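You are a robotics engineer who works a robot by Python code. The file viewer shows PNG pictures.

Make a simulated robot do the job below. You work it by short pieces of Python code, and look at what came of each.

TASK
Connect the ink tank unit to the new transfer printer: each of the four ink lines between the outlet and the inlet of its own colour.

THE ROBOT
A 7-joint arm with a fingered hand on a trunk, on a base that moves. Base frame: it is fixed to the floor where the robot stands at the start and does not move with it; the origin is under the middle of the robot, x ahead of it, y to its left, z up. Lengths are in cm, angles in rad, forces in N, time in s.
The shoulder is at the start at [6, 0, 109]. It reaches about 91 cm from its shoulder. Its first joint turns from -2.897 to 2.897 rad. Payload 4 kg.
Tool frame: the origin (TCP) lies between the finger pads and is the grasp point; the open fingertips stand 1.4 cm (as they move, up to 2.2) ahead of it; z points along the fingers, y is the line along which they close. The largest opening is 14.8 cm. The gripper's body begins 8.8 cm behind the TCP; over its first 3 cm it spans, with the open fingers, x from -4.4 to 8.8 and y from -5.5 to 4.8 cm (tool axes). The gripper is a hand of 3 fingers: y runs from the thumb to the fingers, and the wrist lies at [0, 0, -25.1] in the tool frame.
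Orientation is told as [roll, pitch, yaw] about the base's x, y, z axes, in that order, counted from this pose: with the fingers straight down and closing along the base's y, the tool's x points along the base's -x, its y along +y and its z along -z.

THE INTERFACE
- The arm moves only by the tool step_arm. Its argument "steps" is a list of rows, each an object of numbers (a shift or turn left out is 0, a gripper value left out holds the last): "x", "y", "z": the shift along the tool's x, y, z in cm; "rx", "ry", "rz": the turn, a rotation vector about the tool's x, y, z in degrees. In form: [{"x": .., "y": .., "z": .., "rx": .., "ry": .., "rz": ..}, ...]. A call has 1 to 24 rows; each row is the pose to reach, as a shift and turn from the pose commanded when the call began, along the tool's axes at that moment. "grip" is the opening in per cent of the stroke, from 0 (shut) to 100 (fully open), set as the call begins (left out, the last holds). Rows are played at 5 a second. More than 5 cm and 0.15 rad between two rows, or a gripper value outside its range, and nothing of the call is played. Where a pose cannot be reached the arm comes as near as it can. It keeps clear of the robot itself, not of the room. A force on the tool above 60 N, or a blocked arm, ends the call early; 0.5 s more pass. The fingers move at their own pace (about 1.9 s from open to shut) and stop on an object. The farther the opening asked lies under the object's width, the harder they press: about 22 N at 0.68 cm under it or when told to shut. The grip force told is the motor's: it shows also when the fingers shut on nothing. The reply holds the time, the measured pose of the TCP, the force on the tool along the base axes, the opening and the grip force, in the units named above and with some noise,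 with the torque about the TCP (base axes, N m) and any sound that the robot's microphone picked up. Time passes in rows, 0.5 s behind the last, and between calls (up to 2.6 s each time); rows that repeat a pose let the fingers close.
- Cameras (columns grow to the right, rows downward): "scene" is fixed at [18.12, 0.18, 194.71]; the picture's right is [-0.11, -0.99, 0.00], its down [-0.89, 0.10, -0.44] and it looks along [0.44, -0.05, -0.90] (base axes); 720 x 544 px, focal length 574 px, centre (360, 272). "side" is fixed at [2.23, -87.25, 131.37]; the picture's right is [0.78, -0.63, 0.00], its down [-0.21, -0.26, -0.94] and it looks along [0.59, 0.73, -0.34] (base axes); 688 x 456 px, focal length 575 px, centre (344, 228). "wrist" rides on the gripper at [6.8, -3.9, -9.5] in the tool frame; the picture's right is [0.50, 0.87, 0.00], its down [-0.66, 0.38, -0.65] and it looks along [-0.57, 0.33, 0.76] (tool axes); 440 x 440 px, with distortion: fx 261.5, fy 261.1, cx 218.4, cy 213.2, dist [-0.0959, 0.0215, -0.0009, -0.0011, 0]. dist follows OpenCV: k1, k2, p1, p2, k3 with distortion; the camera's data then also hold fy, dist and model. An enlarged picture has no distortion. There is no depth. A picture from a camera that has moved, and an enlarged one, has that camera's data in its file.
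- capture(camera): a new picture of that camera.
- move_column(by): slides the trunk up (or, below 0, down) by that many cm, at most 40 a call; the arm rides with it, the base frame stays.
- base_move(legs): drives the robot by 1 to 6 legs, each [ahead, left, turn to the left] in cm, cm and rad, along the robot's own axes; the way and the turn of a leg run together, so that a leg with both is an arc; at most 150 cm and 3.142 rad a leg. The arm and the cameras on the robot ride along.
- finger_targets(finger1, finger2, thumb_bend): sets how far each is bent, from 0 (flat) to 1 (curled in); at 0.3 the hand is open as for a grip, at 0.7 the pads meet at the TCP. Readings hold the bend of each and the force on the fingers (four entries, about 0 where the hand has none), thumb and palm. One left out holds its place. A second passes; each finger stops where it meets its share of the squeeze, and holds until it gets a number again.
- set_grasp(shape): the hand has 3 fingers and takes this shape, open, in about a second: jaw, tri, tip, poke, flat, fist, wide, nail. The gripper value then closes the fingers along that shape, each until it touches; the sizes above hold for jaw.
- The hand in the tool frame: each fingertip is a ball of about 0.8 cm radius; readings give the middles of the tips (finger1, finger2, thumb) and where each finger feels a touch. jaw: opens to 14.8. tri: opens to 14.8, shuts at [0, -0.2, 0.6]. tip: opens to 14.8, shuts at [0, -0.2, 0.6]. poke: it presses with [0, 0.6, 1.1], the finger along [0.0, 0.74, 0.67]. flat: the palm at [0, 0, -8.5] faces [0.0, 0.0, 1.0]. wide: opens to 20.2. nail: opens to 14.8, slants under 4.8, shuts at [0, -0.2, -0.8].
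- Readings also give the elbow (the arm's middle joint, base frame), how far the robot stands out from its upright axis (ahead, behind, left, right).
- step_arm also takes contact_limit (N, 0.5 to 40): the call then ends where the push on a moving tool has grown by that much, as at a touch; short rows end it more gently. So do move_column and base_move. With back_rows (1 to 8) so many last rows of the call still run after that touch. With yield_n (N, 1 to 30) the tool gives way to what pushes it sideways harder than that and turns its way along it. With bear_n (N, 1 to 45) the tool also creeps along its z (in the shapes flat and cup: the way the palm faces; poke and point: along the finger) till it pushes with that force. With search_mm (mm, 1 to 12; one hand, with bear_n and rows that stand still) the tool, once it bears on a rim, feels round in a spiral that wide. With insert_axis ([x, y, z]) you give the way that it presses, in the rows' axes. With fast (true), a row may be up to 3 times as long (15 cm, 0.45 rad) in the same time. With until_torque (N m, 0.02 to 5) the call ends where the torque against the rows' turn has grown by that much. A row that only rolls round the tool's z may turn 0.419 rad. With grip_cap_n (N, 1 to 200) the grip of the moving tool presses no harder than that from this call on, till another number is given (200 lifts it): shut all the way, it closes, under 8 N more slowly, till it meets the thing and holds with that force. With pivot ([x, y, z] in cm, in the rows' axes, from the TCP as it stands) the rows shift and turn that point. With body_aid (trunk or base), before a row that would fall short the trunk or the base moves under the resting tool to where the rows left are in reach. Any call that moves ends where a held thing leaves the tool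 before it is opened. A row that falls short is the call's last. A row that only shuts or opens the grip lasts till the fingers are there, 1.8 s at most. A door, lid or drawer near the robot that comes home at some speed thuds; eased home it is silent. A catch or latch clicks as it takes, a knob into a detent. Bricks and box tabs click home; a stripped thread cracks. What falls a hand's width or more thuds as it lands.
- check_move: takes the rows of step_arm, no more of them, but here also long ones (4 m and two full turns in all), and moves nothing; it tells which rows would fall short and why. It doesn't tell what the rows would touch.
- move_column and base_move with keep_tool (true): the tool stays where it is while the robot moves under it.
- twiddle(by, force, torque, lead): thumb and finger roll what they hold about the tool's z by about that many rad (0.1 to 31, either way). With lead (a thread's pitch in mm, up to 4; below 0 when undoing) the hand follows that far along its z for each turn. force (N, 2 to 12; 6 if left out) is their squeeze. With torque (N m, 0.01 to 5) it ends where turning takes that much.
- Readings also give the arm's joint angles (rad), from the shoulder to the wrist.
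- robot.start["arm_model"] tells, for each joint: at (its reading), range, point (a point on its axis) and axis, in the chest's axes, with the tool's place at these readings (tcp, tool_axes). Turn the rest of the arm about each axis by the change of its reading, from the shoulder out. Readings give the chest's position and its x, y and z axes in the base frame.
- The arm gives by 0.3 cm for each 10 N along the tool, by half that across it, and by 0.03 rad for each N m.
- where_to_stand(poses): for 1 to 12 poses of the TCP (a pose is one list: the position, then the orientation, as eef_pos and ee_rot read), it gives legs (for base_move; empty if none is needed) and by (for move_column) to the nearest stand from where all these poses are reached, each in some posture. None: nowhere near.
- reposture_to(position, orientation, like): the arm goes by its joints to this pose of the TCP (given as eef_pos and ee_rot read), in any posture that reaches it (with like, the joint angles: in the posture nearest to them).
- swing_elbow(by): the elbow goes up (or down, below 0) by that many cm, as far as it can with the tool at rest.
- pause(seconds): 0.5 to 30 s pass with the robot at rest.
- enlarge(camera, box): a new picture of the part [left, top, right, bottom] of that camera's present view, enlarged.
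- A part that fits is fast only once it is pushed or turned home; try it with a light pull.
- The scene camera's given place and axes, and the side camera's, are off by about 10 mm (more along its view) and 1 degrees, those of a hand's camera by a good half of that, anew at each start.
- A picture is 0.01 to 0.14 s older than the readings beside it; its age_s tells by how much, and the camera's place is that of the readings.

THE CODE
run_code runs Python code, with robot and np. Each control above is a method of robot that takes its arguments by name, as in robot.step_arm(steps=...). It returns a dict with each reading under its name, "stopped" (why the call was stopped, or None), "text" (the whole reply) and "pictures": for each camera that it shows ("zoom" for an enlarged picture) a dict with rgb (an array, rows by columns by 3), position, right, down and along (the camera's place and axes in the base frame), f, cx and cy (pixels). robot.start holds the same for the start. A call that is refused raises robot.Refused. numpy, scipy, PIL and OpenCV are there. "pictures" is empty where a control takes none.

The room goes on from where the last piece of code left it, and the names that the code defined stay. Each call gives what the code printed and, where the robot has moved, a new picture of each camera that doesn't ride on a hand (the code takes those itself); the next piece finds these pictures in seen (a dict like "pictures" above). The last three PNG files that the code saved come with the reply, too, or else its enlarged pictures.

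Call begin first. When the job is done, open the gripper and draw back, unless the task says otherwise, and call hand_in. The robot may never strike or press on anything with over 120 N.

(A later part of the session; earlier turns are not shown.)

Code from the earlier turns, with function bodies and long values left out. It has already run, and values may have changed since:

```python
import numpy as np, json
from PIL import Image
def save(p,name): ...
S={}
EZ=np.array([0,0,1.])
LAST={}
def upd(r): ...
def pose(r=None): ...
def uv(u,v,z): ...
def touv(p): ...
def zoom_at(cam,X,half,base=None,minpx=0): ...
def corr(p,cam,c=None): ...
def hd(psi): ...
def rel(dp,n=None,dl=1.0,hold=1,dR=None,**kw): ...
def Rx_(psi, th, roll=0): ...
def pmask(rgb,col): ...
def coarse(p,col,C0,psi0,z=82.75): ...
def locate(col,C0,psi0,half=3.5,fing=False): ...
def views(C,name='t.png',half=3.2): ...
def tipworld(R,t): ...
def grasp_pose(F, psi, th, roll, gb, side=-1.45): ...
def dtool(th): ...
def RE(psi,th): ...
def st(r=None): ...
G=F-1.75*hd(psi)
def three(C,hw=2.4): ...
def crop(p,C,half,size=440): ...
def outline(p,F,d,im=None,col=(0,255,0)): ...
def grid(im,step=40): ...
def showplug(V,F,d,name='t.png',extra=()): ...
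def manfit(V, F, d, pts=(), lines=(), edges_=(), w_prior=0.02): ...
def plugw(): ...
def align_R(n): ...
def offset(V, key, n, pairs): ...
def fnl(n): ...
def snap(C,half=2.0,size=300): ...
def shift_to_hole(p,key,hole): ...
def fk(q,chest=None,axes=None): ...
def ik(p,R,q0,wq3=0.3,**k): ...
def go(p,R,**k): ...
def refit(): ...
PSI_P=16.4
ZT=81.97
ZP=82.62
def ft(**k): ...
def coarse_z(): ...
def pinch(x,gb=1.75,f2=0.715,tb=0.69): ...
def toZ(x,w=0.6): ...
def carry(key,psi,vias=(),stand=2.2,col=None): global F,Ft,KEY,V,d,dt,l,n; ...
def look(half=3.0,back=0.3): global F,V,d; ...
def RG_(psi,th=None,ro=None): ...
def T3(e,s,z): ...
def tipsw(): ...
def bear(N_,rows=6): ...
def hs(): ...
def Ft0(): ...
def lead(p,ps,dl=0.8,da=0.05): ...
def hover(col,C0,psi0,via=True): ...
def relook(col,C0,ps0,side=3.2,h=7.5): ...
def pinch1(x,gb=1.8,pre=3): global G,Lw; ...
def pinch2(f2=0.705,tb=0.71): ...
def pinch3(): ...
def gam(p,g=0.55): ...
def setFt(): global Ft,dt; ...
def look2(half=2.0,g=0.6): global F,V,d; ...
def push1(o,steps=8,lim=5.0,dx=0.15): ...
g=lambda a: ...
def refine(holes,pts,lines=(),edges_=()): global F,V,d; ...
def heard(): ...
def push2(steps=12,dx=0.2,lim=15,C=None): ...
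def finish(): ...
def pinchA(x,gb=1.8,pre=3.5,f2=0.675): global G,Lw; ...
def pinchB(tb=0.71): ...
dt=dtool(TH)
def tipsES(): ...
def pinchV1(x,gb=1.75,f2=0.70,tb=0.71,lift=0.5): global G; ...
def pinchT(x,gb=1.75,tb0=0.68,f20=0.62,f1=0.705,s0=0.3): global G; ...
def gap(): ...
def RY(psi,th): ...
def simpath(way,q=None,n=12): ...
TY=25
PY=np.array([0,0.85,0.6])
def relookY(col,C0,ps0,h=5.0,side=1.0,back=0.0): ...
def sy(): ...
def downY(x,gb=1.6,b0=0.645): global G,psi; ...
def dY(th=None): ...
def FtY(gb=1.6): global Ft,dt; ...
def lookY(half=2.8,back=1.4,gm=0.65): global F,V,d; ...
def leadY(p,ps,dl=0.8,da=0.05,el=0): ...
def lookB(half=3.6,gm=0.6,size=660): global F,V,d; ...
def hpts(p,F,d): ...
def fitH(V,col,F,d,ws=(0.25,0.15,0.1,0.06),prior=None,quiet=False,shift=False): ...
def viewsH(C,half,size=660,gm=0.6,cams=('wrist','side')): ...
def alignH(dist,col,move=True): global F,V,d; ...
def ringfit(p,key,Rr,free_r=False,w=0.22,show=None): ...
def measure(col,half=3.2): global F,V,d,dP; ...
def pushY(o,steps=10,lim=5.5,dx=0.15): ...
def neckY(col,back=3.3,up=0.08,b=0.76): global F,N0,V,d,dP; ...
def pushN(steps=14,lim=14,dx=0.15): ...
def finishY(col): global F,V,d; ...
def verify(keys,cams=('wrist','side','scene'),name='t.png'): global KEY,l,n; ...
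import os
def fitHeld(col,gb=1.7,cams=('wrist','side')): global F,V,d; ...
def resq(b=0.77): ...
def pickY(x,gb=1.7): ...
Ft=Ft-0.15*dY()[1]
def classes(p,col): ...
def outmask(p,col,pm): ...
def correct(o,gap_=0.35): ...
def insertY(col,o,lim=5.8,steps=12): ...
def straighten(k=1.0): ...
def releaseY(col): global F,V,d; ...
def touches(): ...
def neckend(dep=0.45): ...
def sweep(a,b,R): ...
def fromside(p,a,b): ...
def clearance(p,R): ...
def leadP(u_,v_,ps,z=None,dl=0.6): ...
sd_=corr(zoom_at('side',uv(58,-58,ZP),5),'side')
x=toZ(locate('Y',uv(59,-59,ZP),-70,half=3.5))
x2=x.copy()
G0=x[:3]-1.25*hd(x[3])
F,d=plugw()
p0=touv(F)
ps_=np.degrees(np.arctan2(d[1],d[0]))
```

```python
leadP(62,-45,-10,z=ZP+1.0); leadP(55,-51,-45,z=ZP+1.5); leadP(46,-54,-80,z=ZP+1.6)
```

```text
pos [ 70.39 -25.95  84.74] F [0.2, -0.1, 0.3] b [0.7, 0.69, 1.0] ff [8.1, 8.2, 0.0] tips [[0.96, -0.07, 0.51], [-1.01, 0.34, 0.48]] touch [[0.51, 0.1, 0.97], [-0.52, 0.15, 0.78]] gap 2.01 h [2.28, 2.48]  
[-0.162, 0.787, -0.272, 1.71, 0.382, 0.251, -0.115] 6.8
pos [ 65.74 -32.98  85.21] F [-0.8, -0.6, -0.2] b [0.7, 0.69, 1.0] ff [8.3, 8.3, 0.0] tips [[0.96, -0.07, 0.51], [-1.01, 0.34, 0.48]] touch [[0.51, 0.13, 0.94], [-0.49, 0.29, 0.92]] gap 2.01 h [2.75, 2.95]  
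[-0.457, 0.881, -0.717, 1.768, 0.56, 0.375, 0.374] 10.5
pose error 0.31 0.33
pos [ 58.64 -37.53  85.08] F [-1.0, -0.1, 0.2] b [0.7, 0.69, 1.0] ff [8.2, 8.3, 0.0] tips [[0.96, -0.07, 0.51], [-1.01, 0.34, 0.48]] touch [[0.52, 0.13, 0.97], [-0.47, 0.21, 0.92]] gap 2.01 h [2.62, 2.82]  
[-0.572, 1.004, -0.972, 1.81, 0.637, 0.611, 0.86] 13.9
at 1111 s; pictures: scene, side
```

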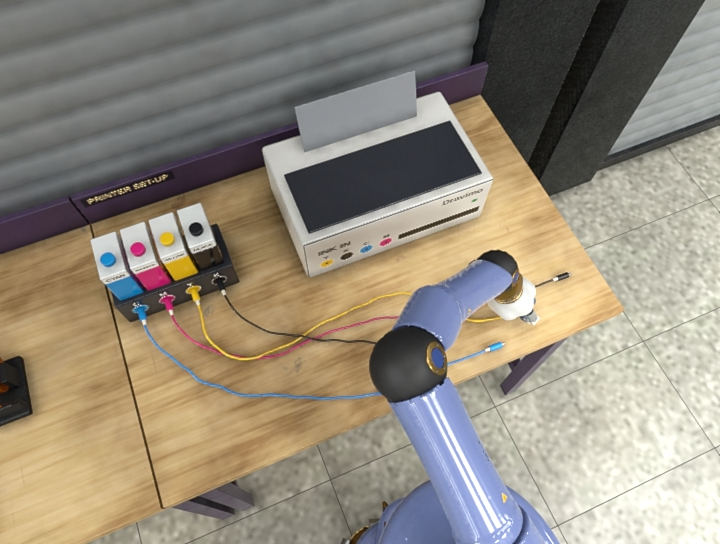

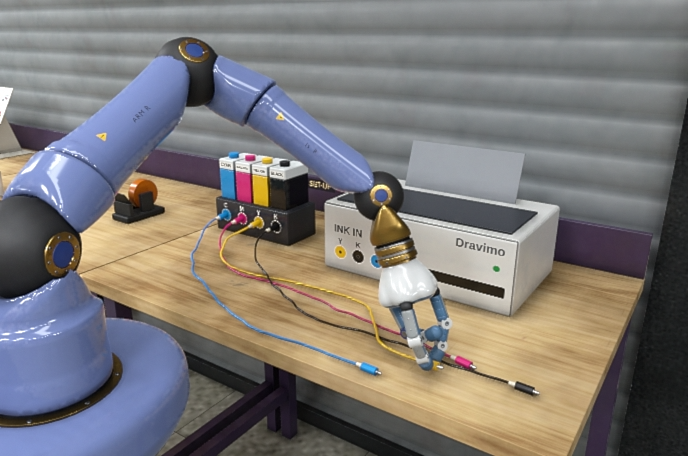

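```python
leadP(44,-60,-85,z=ZP+1.4)
a=robot.capture(camera='scene')['pictures']['scene']['rgb']
leadP(47,-56,-40,z=ZP+1.6); leadP(53,-51,-10,z=ZP+1.6); leadP(59,-43,15,z=ZP+1.6); leadP(62.5,-35,30,z=ZP+1.6)
Image.fromarray(a).save('t.png')
```

```text
pos [ 58.8  -44.1   85.12] F [-0.6, -0.1, 0.0] b [0.7, 0.69, 1.0] ff [8.2, 8.3, 0.0] tips [[0.96, -0.07, 0.51], [-1.01, 0.34, 0.48]] touch [[0.46, 0.11, 0.99], [-0.51, 0.29, 0.85]] gap 2.01 h [2.65, 2.86]  
[-0.412, 1.044, -0.969, 1.712, 0.635, 0.651, 0.846] 15.1
pos [ 59.18 -40.    85.29] F [0.1, 0.1, -0.7] b [0.7, 0.69, 1.0] ff [8.2, 8.2, 0.0] tips [[0.96, -0.07, 0.51], [-1.01, 0.34, 0.48]] touch [[0.56, 0.09, 0.99], [-0.57, 0.37, 0.87]] gap 2.01 h [2.83, 3.03]  
[-0.133, 0.684, -0.485, 2.005, 0.485, 0.147, 0.096] 19.4
pos [ 63.03 -34.12  85.25] F [0.8, -0.4, 1.0] b [0.7, 0.69, 1.0] ff [8.1, 8.2, 0.1] tips [[0.96, -0.07, 0.51], [-1.01, 0.34, 0.48]] touch [[0.59, 0.21, 1.12], [-0.44, 0.31, 0.94]] gap 2.01 h [2.79, 2.99]  
[0.208, 0.642, -0.037, 1.965, 0.279, 0.096, -0.274] 15.8
pos [ 66.96 -25.55  85.22] F [-0.3, 1.0, 0.8] b [0.7, 0.69, 1.0] ff [8.0, 8.2, 0.0] tips [[0.96, -0.07, 0.51], [-1.01, 0.34, 0.48]] touch [[0.52, 0.21, 1.14], [-0.51, 0.34, 0.94]] gap 2.01 h [2.76, 2.96]  
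[0.286, 0.707, 0.195, 1.841, 0.131, 0.195, -0.497] 11.2
pos [ 68.19 -17.56  85.34] F [0.1, 0.7, -0.6] b [0.7, 0.69, 1.0] ff [8.2, 8.2, 0.1] tips [[0.96, -0.07, 0.51], [-1.01, 0.34, 0.48]] touch [[0.53, 0.18, 1.06], [-0.51, 0.4, 0.97]] gap 2.01 h [2.88, 3.07]  
[0.222, 0.749, 0.274, 1.768, 0.119, 0.265, -0.627] 7.7
at 1128 s; pictures: scene, side, t.png
```

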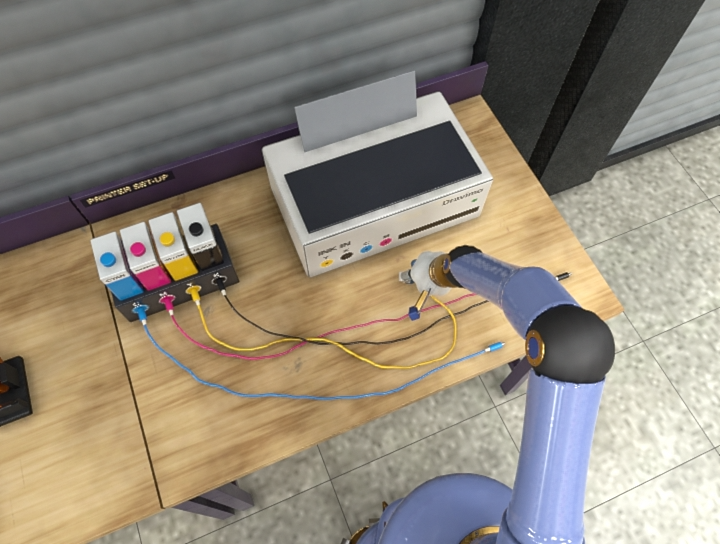

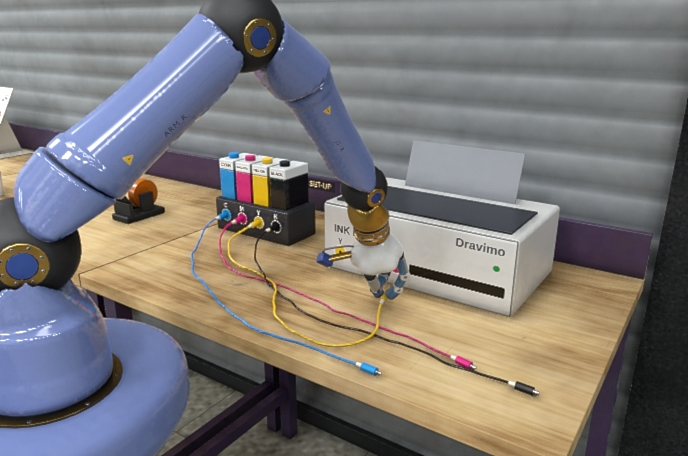

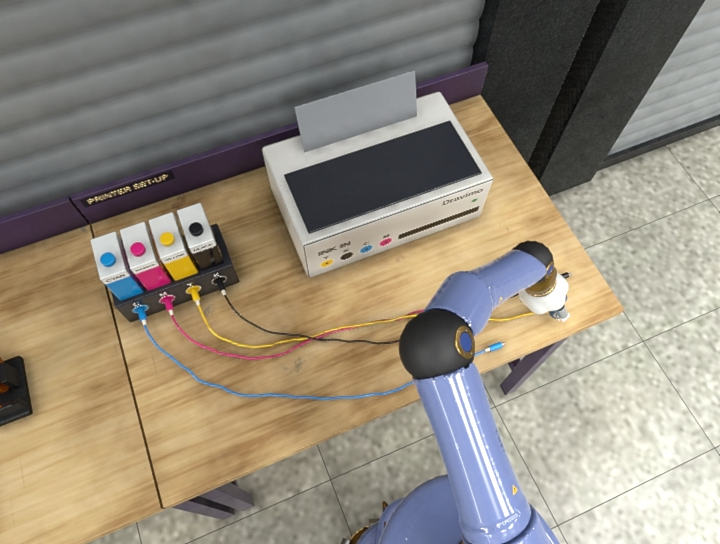

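```python
KEY='pY'; n=hd(PSI_P); l=np.cross(EZ,n)
leadP(65,-27,35,z=ZP+1.6); leadP(65.5,-20.5,25,z=ZP+1.8); q=touv(S[KEY]-3.8*n); leadP(q[0],q[1],PSI_P,z=S[KEY][2],dl=0.5); upd(robot.pause(seconds=0.5))
F,d=plugw(); V=viewsH(F-1.2*d,3.2); F,d=fitH(V,'Y',F,d,ws=(0.35,0.25,0.15,0.1,0.06))
os.replace('loc.png','t2.png')
alignH(0.8,'Y'); setFt(); o=measure('Y')
```

```text
pos [68.46 -9.05 85.03] F [0.4, 0.6, 0.1] b [0.7, 0.69, 1.0] ff [8.2, 8.2, 0.1] tips [[0.96, -0.07, 0.51], [-1.01, 0.34, 0.48]] touch [[0.51, 0.25, 1.09], [-0.53, 0.3, 0.91]] gap 2.01 h [2.56, 2.77]  
[0.014, 0.768, 0.218, 1.717, 0.099, 0.272, -0.538] 4.8
pos [66.85 -2.62 85.49] F [0.2, 0.3, 0.1] b [0.7, 0.69, 1.0] ff [8.2, 8.3, 0.0] tips [[0.96, -0.07, 0.51], [-1.01, 0.34, 0.48]] touch [[0.49, 0.19, 1.14], [-0.43, 0.34, 0.91]] gap 2.01 h [3.03, 3.23]  
[-0.335, 0.742, -0.023, 1.735, 0.168, 0.232, -0.213] 4.7
pos [67.5  -0.52 87.49] F [0.0, -0.3, -0.1] b [0.7, 0.69, 1.0] ff [8.1, 8.1, 0.0] tips [[0.96, -0.07, 0.51], [-1.01, 0.34, 0.48]] touch [[0.48, 0.23, 1.1], [-0.44, 0.27, 0.88]] gap 2.01 h [5.03, 5.23]  
[-0.538, 0.74, -0.206, 1.672, 0.202, 0.314, 0.009] 3.8
fitH [69.11 -0.07 86.64 18.87 11.53] sd [0.01 0.01 0.01 0.37 0.37] n [39, 41] pin tip (ahead,left,up) [-2.91  0.05  0.36]
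pos [69.78  0.27 87.66] F [0.06, -0.29, -0.19] b [0.7, 0.69, 1.0] ff [8.1, 8.1, 0.0] tips [[0.96, -0.07, 0.51], [-1.01, 0.34, 0.48]] touch [[0.46, 0.15, 1.07], [-0.52, 0.32, 0.89]] gap 2.01 h [5.16, 5.32]  
fitH [71.25  0.57 86.49 16.58  0.84] sd [0.01 0.01 0.01 0.36 0.29] n [41, 43] pin tip (ahead,left,up) [-0.65  0.03  0.04]
ring pY [-0.03  0.07  0.  ] 28
ring pY [-0.  0. -0.] 37
fitH [71.26  0.63 86.44 16.41  0.59] sd [0.01 0.01 0.01 0.28 0.25] n [41, 42] pin tip (ahead,left,up) [-0.63  0.07 -0.02]
at 1138 s; pictures: scene, side, t2.png, loc.png
```

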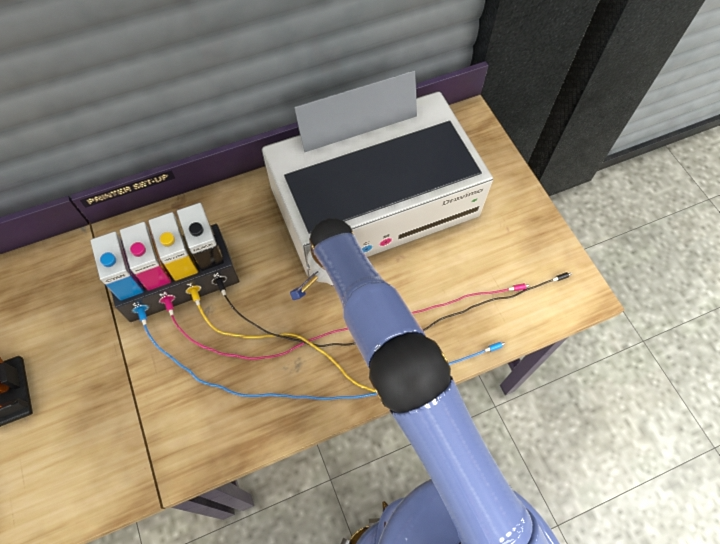

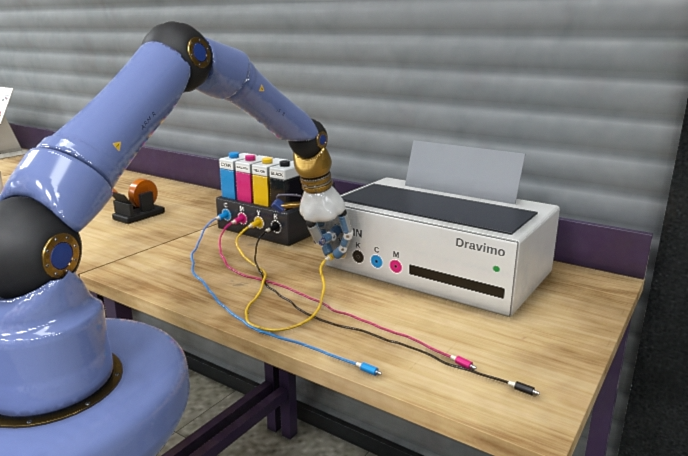

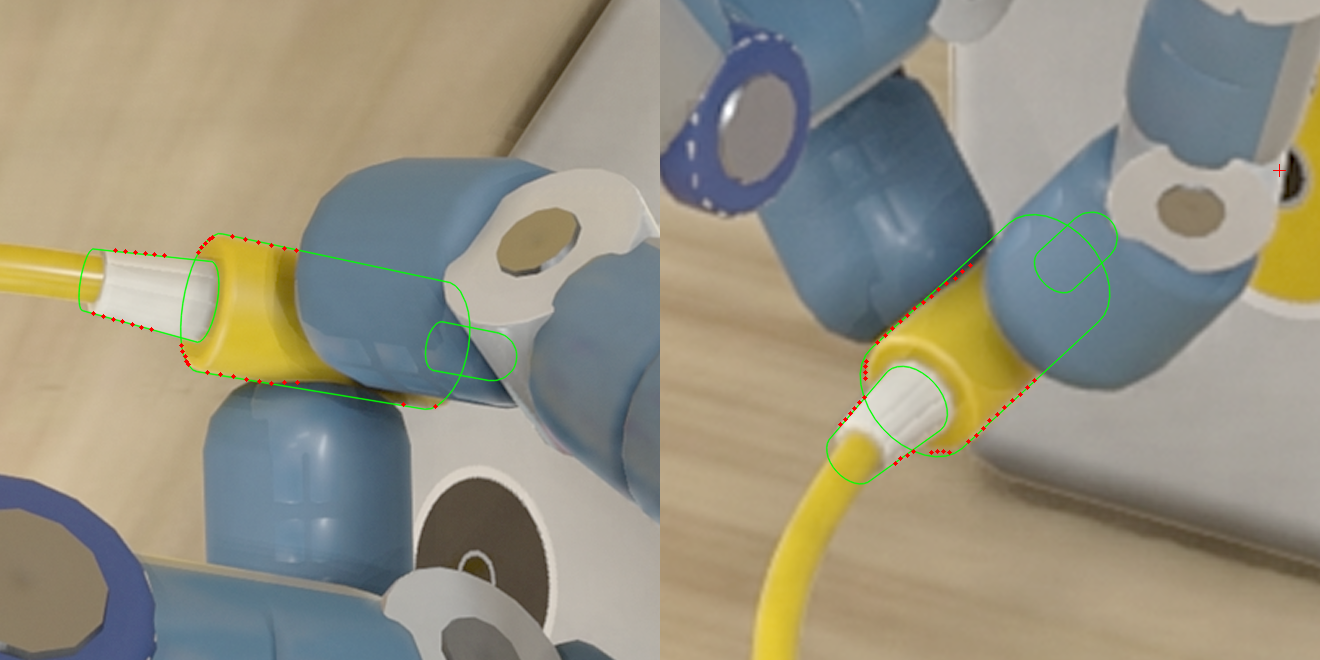

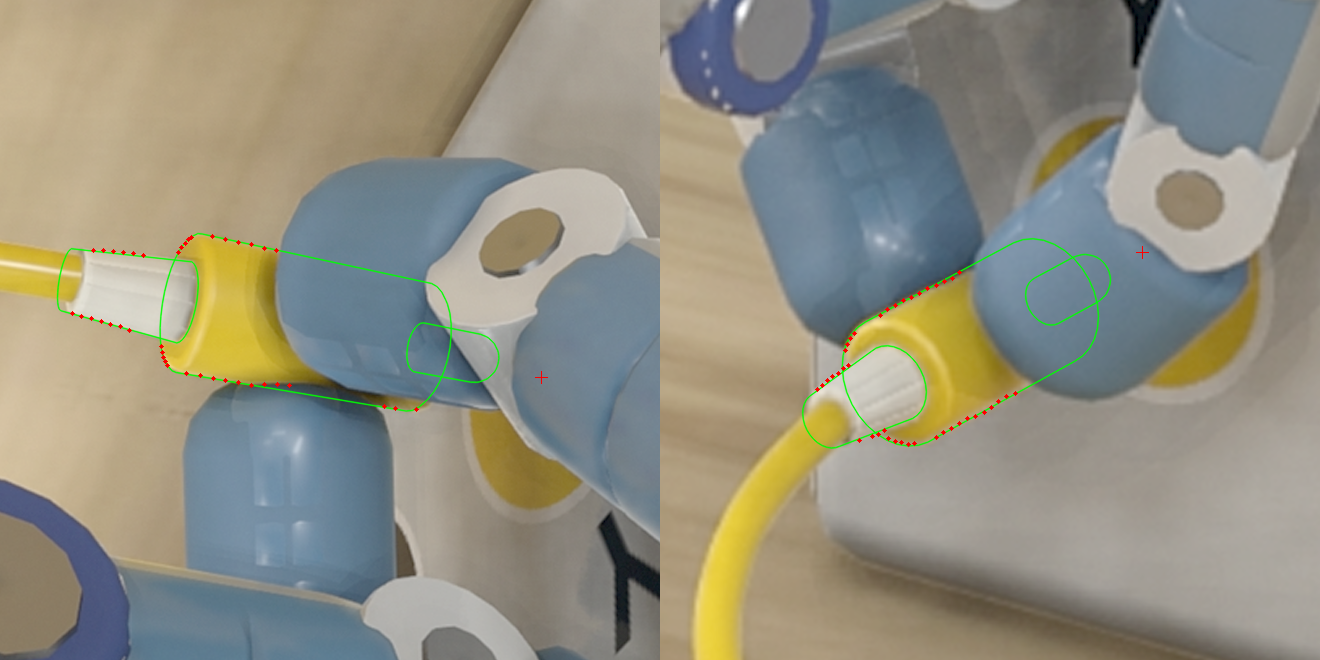

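```python
print(Ft,dt)
rel(-3.2*n,n=6); TY=32
tp=np.array(LAST['fingertips']); M_=(tp[0]+tp[1])/2
R=RY(PSI_P-3,TY); A=uv(64.2,-19.3,ZT+2.2)
go(A-R@M_,R,dl=0.5,da=0.04); sy()
rel([0,0,-1.4],n=20,contact_limit=2.0); sy(); a=g(snap(A-1.2*EZ,3,330))
rel([0,0,0.7],n=3,hold=2); sy(); fitHeld('Y',gb=1.3)
```

```text
[0.04 1.18 1.5 ] [0.1  0.97 0.23]
pos [66.74 -1.1  84.69] F [0.7, 0.2, -0.5] b [0.7, 0.69, 1.0] ff [8.4, 8.2, 0.1] tips [[0.96, -0.07, 0.51], [-1.01, 0.34, 0.48]] touch [[0.5, 0.22, 1.15], [-0.55, 0.3, 0.96]] gap 2.01 h [2.25, 2.49]  
pos [66.76 -1.01 83.94] F [-0.1, -0.2, 1.1] b [0.7, 0.7, 1.0] ff [9.4, 8.9, 0.0] tips [[0.96, -0.07, 0.51], [-1.01, 0.34, 0.48]] touch [[0.51, 0.19, 1.1], [-0.46, 0.32, 0.8]] gap 2.01 h [1.5, 1.74] STOP stopped in row 12: the force on the tool changed by as much  
pos [66.77 -1.17 84.61] F [0.2, -0.24, 0.04] b [0.7, 0.7, 1.0] ff [8.5, 7.9, 0.0] tips [[0.96, -0.07, 0.51], [-0.84, 0.34, 0.48]] touch [[0.48, 0.15, 1.08], [-0.61, 0.32, 0.78]] gap 1.85 h [2.17, 2.41]  
fitH [68.52 -0.64 83.94 23.   18.22] sd [0.01 0.02 0.02 0.42 0.52] n [37, 40] pin tip (ahead,left,up) [-3.66 -0.27 -2.24]
Ft [0.11 1.19 1.54] [0.16 0.96 0.23]
at 1146 s; pictures: scene, side, loc.png
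```

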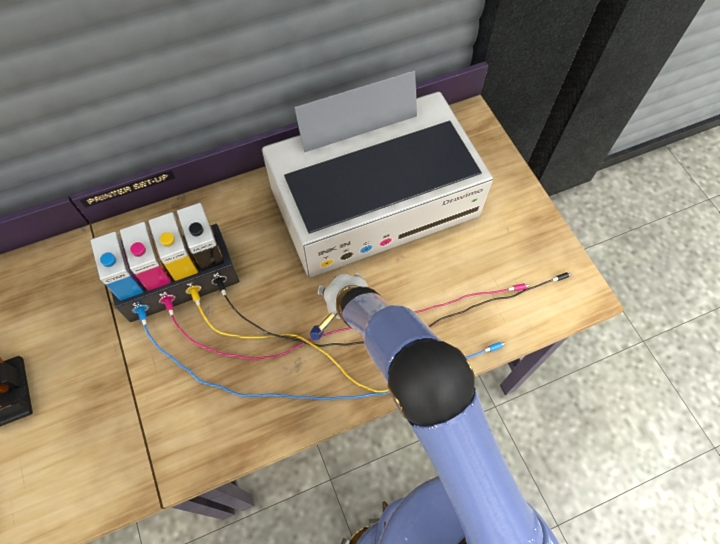

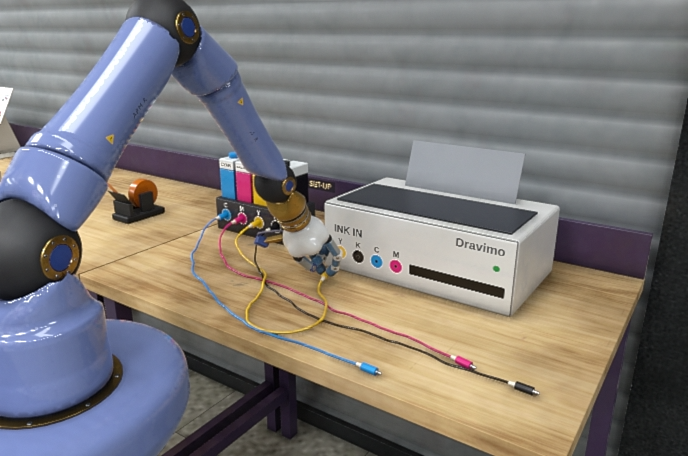

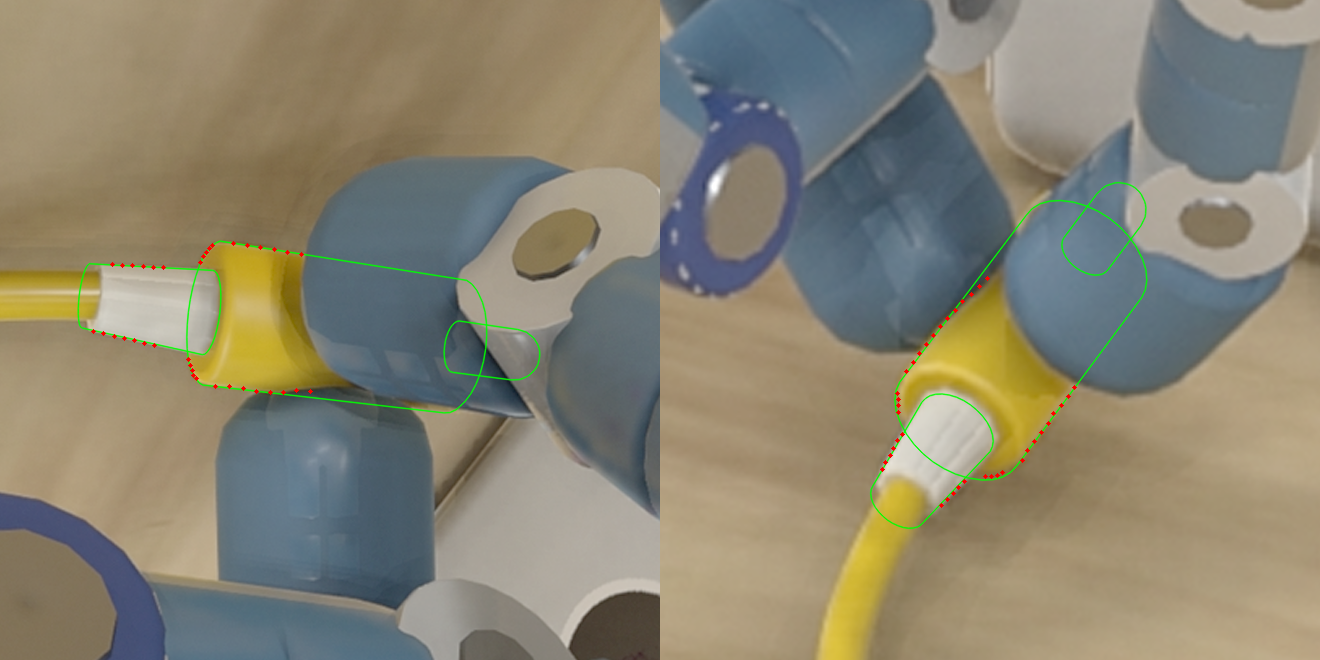

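```python
def putdown():
    rel([0,0,-2.0],n=23,contact_limit=1.0); sy(); ft(finger1=0.64,finger2=0.64); sy(); rel([0,0,2.0],n=3)
P,R=pose(); piv=P+R@M_; R=RY(PSI_P-8,16); go(piv-R@M_,R,dl=0.5,da=0.05); putdown()
ft(finger1=0.62,finger2=0.62); TY=30
x=relookY('Y',uv(64.5,-19.5,ZP),25,h=4.5,side=0.5,back=1.0)
```

```text
pos [66.77 -1.16 83.85] F [-0.2, -0.3, 0.1] b [0.7, 0.7, 1.0] ff [8.7, 8.3, 0.0] tips [[0.96, -0.07, 0.51], [-0.84, 0.34, 0.48]] touch [[0.52, 0.16, 1.12], [-0.53, 0.27, 0.82]] gap 1.85 h [1.36, 1.52] STOP stopped in row 12: the force on the tool changed by as much  
pos [66.77 -1.16 83.82] F [0.17, -0.03, 0.21] b [0.64, 0.64, 1.0] ff [0.0, 0.1, 0.1] tips [[1.69, 0.86, 0.64], [-1.73, 0.92, 0.57]] touch [None, None] gap 3.42 h [1.46, 1.57]  
plug Y [68.05 -0.5  82.63 64.22 -0.  ] iou 0.94 sd [0.03 0.01 0.03 0.19 0.  ]
front at [ 65.35 -19.02  82.62]
at 1157 s; pictures: scene, side, w.png, loc.png
```

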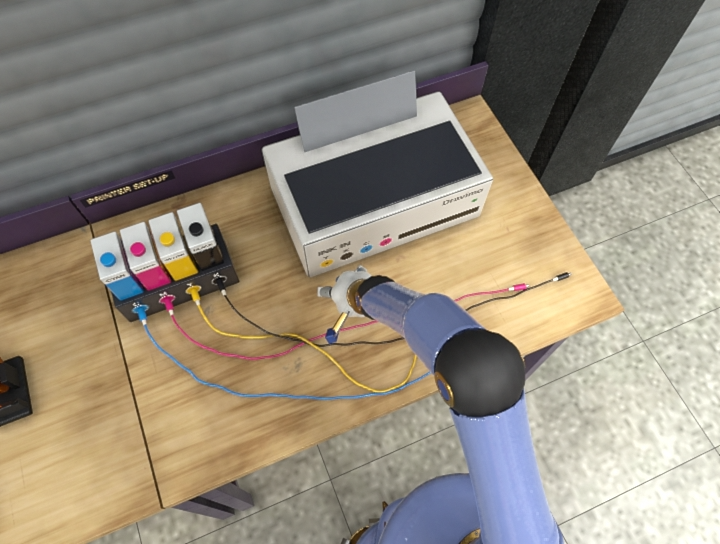

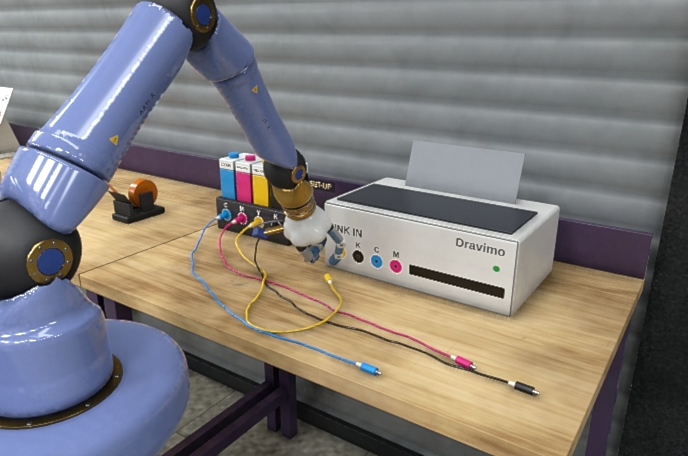

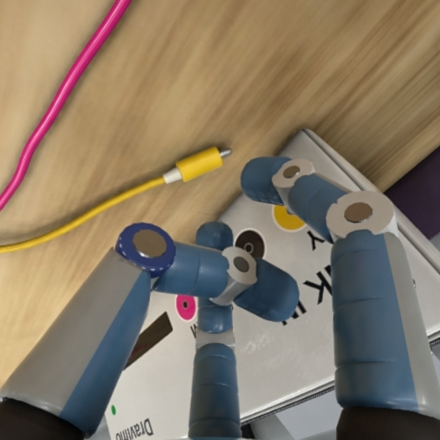

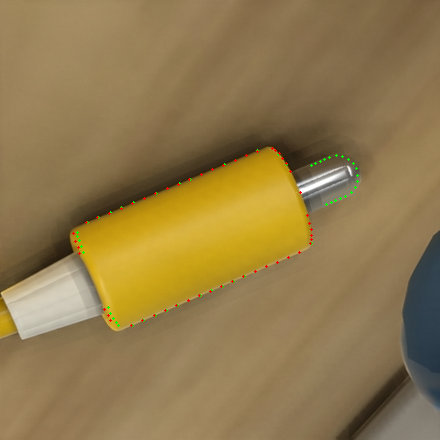

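```python
def pickY(x,gb=1.45,fmin=6.6):
    R=RY(x[3],TY); c=clearance(x[:3]-gb*hd(x[3])-R@PY,R); print('clear',c)
    if c<1.0: raise RuntimeError('too near')
    ims=downY(x,gb=gb)
    ft(finger1=0.72,finger2=0.72); upd(robot.pause(seconds=0.5)); sy(); ims.append(snap(G,3,330))
    rel([0,0,0.45],n=3,hold=3); sy()
    for i in range(3):
        resq()
        if np.mean(LAST['finger forces'][:2])>fmin: break
    ims.append(snap(G+0.6*EZ,3,330)); Image.fromarray(g(np.hstack(ims))).save('t.png')
pickY(x); fitHeld('Y',gb=1.55)
```

```text
clear 2.8
pos [66.94 -2.63 83.8 ] F [0.24, 0.17, 0.28] b [0.64, 0.64, 0.99] ff [0.1, 0.0, 0.0] tips [[1.68, 0.96, 0.6], [-1.74, 0.97, 0.55]] touch [None, None] gap 3.42 h [1.8, 1.84]  
pos [66.94 -2.69 83.14] F [-0.4, -0.2, 0.6] b [0.64, 0.64, 1.0] ff [0.1, 0.6, 0.0] tips [[1.6, 0.99, 0.52], [-1.74, 0.97, 0.55]] touch [None, [-1.82, 0.5, 1.54]] gap 3.34 h [1.22, 1.18] STOP stopped in row 14: the force on the tool changed by as much  
pos [67.1  -2.58 83.38] F [1.05, 0.09, 7.71] b [0.66, 0.67, 1.0] ff [4.7, 9.9, 0.0] tips [[1.18, 0.55, 0.83], [-1.02, 0.6, 0.79]] touch [[0.75, 0.53, 0.99], [-0.88, 0.3, 1.3]] gap 2.20 h [0.97, 1.04]  
pos [67.14 -2.71 83.46] F [0.43, 0.76, 1.9] b [0.66, 0.67, 1.0] ff [4.2, 5.9, 0.0] tips [[1.12, 0.5, 0.84], [-0.98, 0.4, 0.79]] touch [[0.66, 0.36, 1.04], [-0.75, 0.18, 1.19]] gap 2.10 h [1.01, 1.0]  
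pos [67.16 -2.71 83.47] F [0.7, 0.6, 2.4] b [0.66, 0.67, 1.0] ff [4.4, 4.9, 0.0] tips [[1.12, 0.5, 0.84], [-0.98, 0.4, 0.79]] touch [[0.68, 0.37, 0.94], [-0.64, 0.33, 1.09]] gap 2.10 h [1.03, 1.01] STOP stopped in row 5: the force on the tool changed by as much a 
pos [66.97 -2.54 83.61] F [-0.27, 0.29, 0.94] b [0.68, 0.68, 1.0] ff [7.0, 6.5, 0.0] tips [[1.16, 0.37, 0.69], [-1.02, 0.25, 0.66]] touch [[0.56, 0.15, 0.87], [-0.63, 0.07, 0.93]] gap 2.18 h [1.23, 1.19]  
pos [67.   -2.51 84.05] F [-0.1, 0.12, -0.34] b [0.68, 0.68, 1.0] ff [6.2, 6.2, 0.0] tips [[1.16, 0.37, 0.69], [-1.13, 0.18, 0.68]] touch [[0.59, 0.19, 0.89], [-0.51, 0.15, 0.86]] gap 2.30 h [1.67, 1.58]  
pos [66.98 -2.57 83.47] F [-0.8, -0.3, 1.2] b [0.68, 0.68, 1.0] ff [7.0, 6.4, 0.0] tips [[1.16, 0.37, 0.69], [-1.13, 0.18, 0.68]] touch [[0.54, 0.21, 0.95], [-0.67, 0.14, 0.9]] gap 2.30 h [1.09, 1.0] STOP stopped in row 13: the force on the tool changed by as much  
pos [66.99 -2.55 83.46] F [-0.14, 0.95, 1.25] b [0.69, 0.68, 1.0] ff [7.8, 7.4, 0.1] tips [[1.04, 0.25, 0.57], [-1.13, 0.18, 0.68]] touch [[0.51, 0.19, 0.81], [-0.56, 0.09, 0.87]] gap 2.17 h [1.13, 0.99]  
pos [67.08 -2.68 83.96] F [-0.58, 0.04, -0.17] b [0.69, 0.68, 1.0] ff [6.9, 7.1, 0.0] tips [[1.04, 0.25, 0.57], [-1.13, 0.18, 0.68]] touch [[0.47, 0.26, 0.83], [-0.63, 0.07, 0.81]] gap 2.17 h [1.62, 1.49]  
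fitH [67.87 -1.15 82.97 65.21 -2.39] sd [0.02 0.01 0.03 0.62 0.65] n [44, 38] pin tip (ahead,left,up) [-4.68 -0.01 -3.53]
Ft [-0.05  1.    1.72] [0.02 0.85 0.53]
at 1180 s; pictures: scene, side, t.png, loc.png
```

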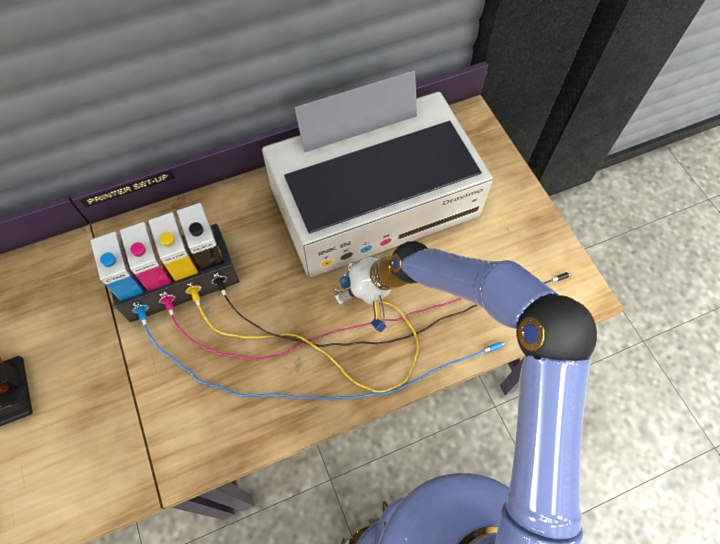

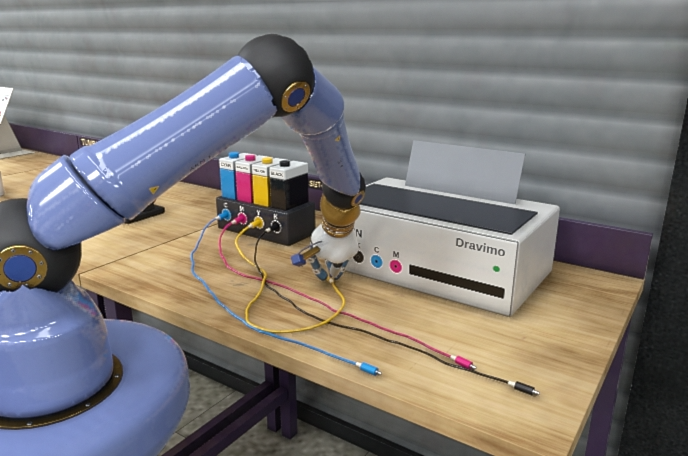

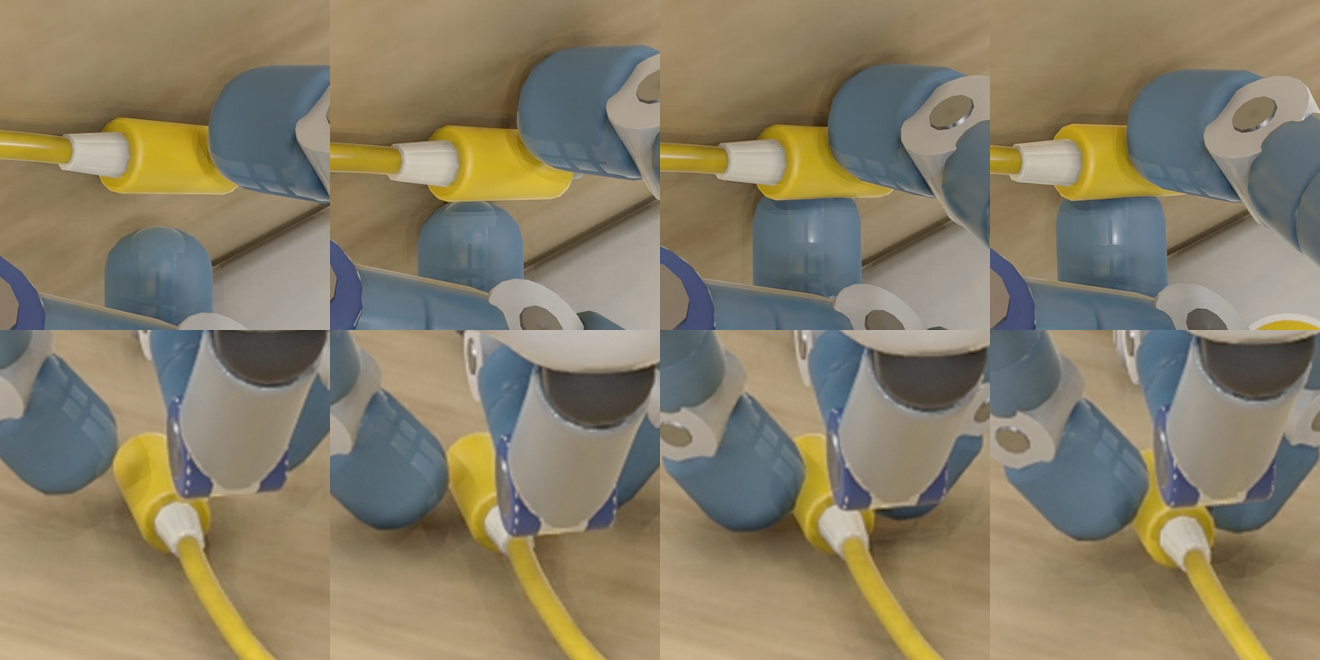

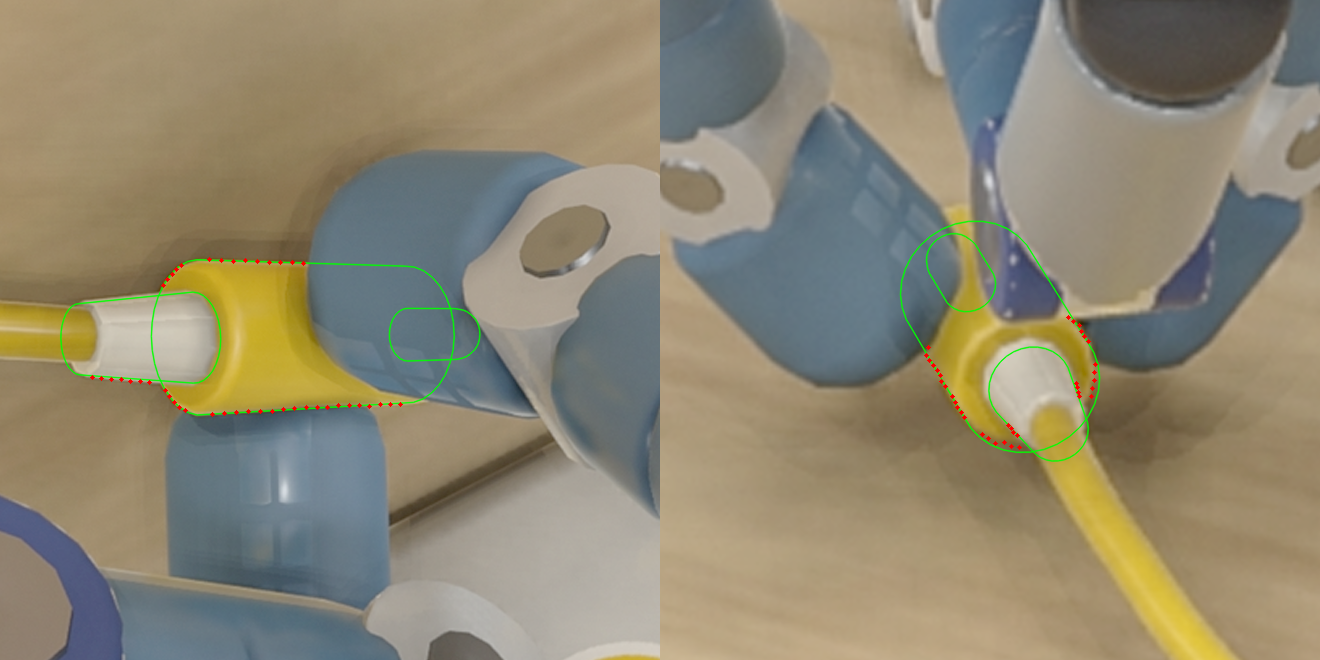

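```python
leadP(66.5,-13,58,z=ZP+0.6); leadP(66.5,-11,35,z=ZP+0.7); leadP(66,-16,14,z=ZP+1.0)
def toSocket(col):
    global F,d,V
    q=touv(S[KEY]-4.2*n); leadP(q[0],q[1],PSI_P,z=S[KEY][2],dl=0.5); upd(robot.pause(seconds=0.5))
    F,d=plugw(); V=viewsH(F-1.2*d,3.2); F,d=fitH(V,col,F,d,ws=(0.35,0.25,0.15,0.1,0.06)); setFt(); print('Ft',Ft,'tilt',np.degrees(np.arctan2(dt[2],dt[1])).round(1),'yaw',np.degrees(np.arcsin(dt[0])).round(1))
toSocket('Y')
```

```text
pos [66.52  4.15 84.26] F [-0.3, 0.0, -0.4] b [0.69, 0.68, 1.0] ff [6.9, 7.0, 0.1] tips [[1.0, 0.17, 0.59], [-1.13, 0.18, 0.68]] touch [[0.52, 0.08, 0.82], [-0.62, 0.08, 0.77]] gap 2.13 h [1.87, 1.79]  
[0.03, 0.901, 0.483, 1.618, -0.037, 0.293, -0.754] 1.7
pos [65.37  6.61 84.37] F [0.1, -0.1, 0.5] b [0.69, 0.68, 1.0] ff [6.9, 6.8, 0.0] tips [[1.0, 0.17, 0.59], [-1.13, 0.18, 0.68]] touch [[0.53, 0.15, 0.75], [-0.67, 0.2, 0.8]] gap 2.13 h [1.97, 1.91]  
[-0.396, 0.794, 0.079, 1.717, 0.152, 0.112, -0.3] 3.6
pos [66.25  2.39 84.48] F [0.4, -0.1, 0.0] b [0.69, 0.68, 1.0] ff [6.8, 6.8, 0.0] tips [[1.0, 0.17, 0.59], [-1.13, 0.18, 0.68]] touch [[0.52, 0.19, 0.93], [-0.56, 0.11, 0.79]] gap 2.13 h [2.09, 2.01]  
[-0.642, 0.784, -0.246, 1.756, 0.314, 0.115, -0.016] 4.7
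pos [67.   -0.56 87.49] F [-0.9, 0.0, -0.6] b [0.69, 0.68, 1.0] ff [6.8, 6.6, 0.0] tips [[1.0, 0.17, 0.59], [-1.13, 0.18, 0.68]] touch [[0.48, 0.22, 0.86], [-0.62, 0.12, 0.79]] gap 2.13 h [5.09, 5.02]  
[-0.534, 0.7, -0.19, 1.784, 0.271, 0.154, -0.094] 4.7
fitH [68.66 -0.13 86.52 18.15  0.42] sd [0.01 0.01 0.01 0.22 0.18] n [43, 41] pin tip (ahead,left,up) [-3.33  0.1   0.07]
Ft [0.   1.02 1.7 ] tilt 29.5 yaw 3.5
at 1189 s; pictures: scene, side, loc.png
```

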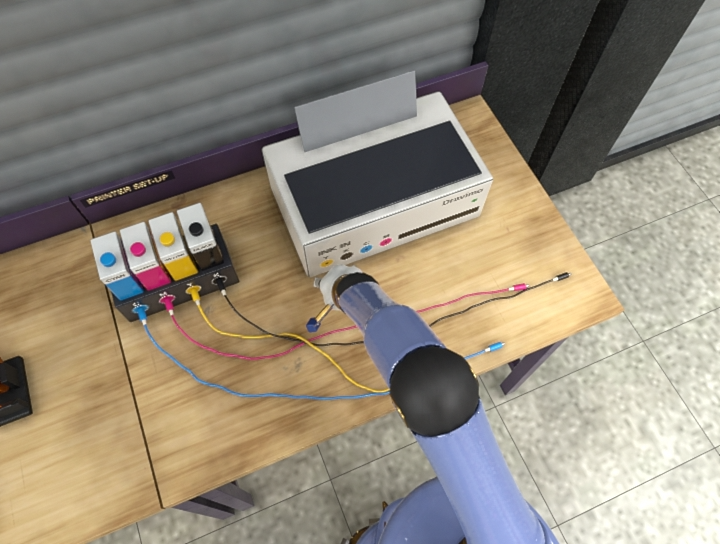

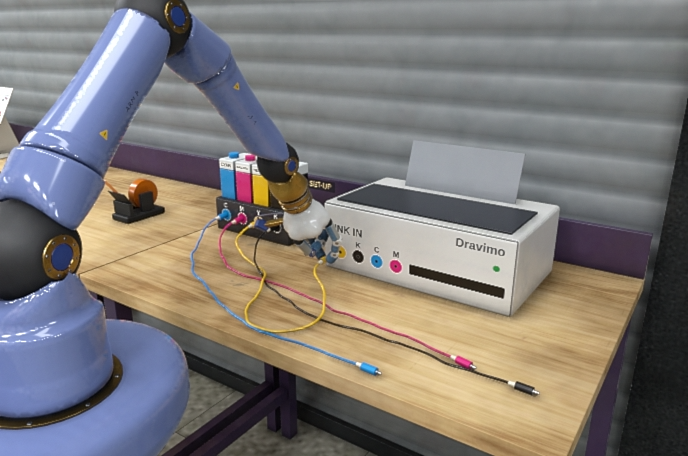

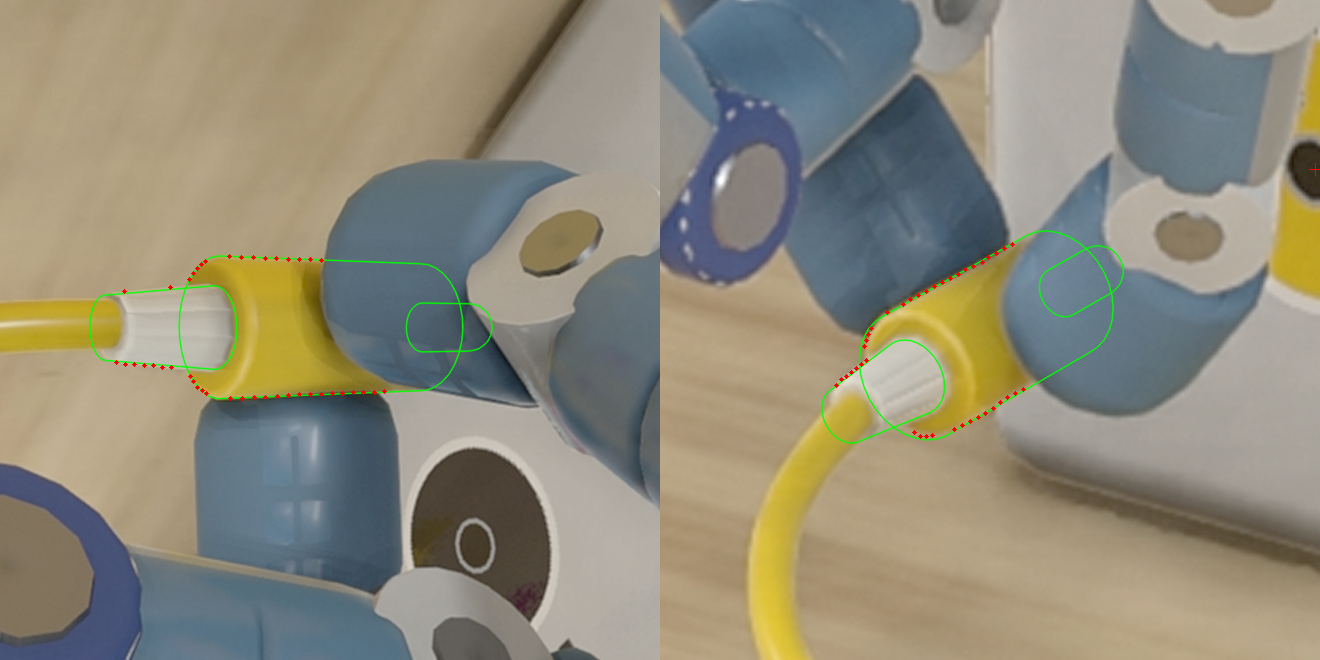

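```python
alignH(0.7,'Y'); setFt(); o=measure('Y')
correct(o); o=measure('Y')
if max(abs(o[1:]))<0.15: o=insertY('Y',o)
sy()
```

```text
pos [69.68  0.14 87.5 ] F [0.29, -0.17, -0.18] b [0.69, 0.68, 1.0] ff [6.7, 6.7, 0.1] tips [[1.0, 0.17, 0.59], [-1.13, 0.18, 0.68]] touch [[0.55, 0.19, 0.91], [-0.61, 0.05, 0.83]] gap 2.13 h [5.1, 5.03]  
fitH [71.34  0.54 86.54 16.67  0.32] sd [0.01 0.01 0.01 0.22 0.18] n [45, 43] pin tip (ahead,left,up) [-0.57 -0.03  0.08]
ring pY [ 0.04 -0.08  0.  ] 15
ring pY [-0. -0. -0.] 27
fitH [71.33  0.47 86.58 16.7   0.38] sd [0.01 0.01 0.01 0.24 0.19] n [43, 44] pin tip (ahead,left,up) [-0.61 -0.1   0.12]
pos [69.89  0.19 87.5 ] F [0.08, -0.14, -0.22] b [0.69, 0.68, 1.0] ff [6.8, 6.7, 0.0] tips [[1.0, 0.17, 0.59], [-1.13, 0.18, 0.68]] touch [[0.54, 0.22, 0.86], [-0.63, 0.07, 0.78]] gap 2.13 h [5.09, 5.03]  
ring pY [0.04 0.1  0.  ] 22
ring pY [ 0.  0. -0.] 26
fitH [71.51  0.61 86.43 16.33 -0.23] sd [0.01 0.01 0.01 0.22 0.17] n [44, 44] pin tip (ahead,left,up) [-0.39 -0.02 -0.04]
[ 0.25 -0.07  0.14]
ring pY [0.06 0.15 0.  ] 25
ring pY [ 0.  0. -0.] 24
fitH [71.76  0.73 86.46 16.13 -0.28] sd [0.01 0.01 0.01 0.22 0.18] n [44, 47] pin tip (ahead,left,up) [-0.11  0.02 -0.01]
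0 [-0.76 -0.    0.08] [6.9, 6.8] 
ring pY [0.06 0.07 0.  ] 26
ring pY [ 0. -0. -0.] 19
fitH [71.78  0.73 86.45 16.76  0.38] sd [0.01 0.01 0.01 0.2  0.16] n [43, 44] pin tip (ahead,left,up) [-0.09  0.03 -0.01]
1 [-1.62  0.21 -0.26] [7.1, 6.6] 
ring pY [0.04 0.01 0.  ] 26
ring pY [ 0.01 -0.01 -0.  ] 20
fitH [71.85  0.75 86.47 17.34 -0.88] sd [0.01 0.01 0.01 0.2  0.16] n [44, 44] pin tip (ahead,left,up) [-0.02  0.03 -0.01]
2 [-2.88  0.16  0.26] [7.2, 7.0] 
ring pY [-0.07  0.04  0.  ] 27
ring pY [ 0.01 -0.   -0.  ] 20
fitH [71.91  0.78 86.47 16.43 -1.02] sd [0.01 0.01 0.01 0.2  0.16] n [45, 43] pin tip (ahead,left,up) [ 0.05  0.03 -0.01]
3 [-3.86  0.55  0.55] [8.0, 7.0] 
ring pY [-0.09  0.09  0.  ] 27
ring pY [ 0. -0.  0.] 18
fitH [72.02  0.77 86.46 18.43 -0.45] sd [0.01 0.01 0.01 0.2  0.16] n [46, 45] pin tip (ahead,left,up) [ 0.14  0.02 -0.01]
4 [-4.41 -0.1   0.09] [8.0, 7.2] 
ring pY [-0.08 -0.08  0.  ] 27
ring pY [ 0. -0. -0.] 18
fitH [72.04  0.76 86.48 18.56 -1.55] sd [0.01 0.01 0.01 0.2  0.15] n [45, 48] pin tip (ahead,left,up) [ 0.16  0.01 -0.01]
5 [-5.48  0.62 -0.07] [8.2, 7.4] 
ring pY [0.05 0.04 0.  ] 27
ring pY [ 0.   -0.01 -0.  ] 18
fitH [72.03  0.78 86.48 18.16 -1.67] sd [0.01 0.01 0.01 0.21 0.16] n [44, 46] pin tip (ahead,left,up) [ 0.16  0.03 -0.01]
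6 [-6.11  0.1   0.57] [8.2, 7.9] 
ring pY [ 0.03 -0.01  0.  ] 27
ring pY [ 0.01 -0.01 -0.  ] 18
fitH [72.14  0.81 86.47 17.24 -1.31] sd [0.01 0.01 0.01 0.21 0.16] n [44, 46] pin tip (ahead,left,up) [ 0.27  0.01 -0.02]
pos [70.97  0.54 87.55] F [-5.89, -1.63, 0.57] b [0.7, 0.7, 1.0] ff [8.2, 7.9, 0.1] tips [[0.92, -0.22, 0.51], [-1.14, -0.09, 0.61]] touch [[0.54, -0.11, 0.89], [-0.55, -0.21, 0.67]] gap 2.07 h [5.02, 5.01]
at 1203 s; pictures: scene, side, loc.png
```

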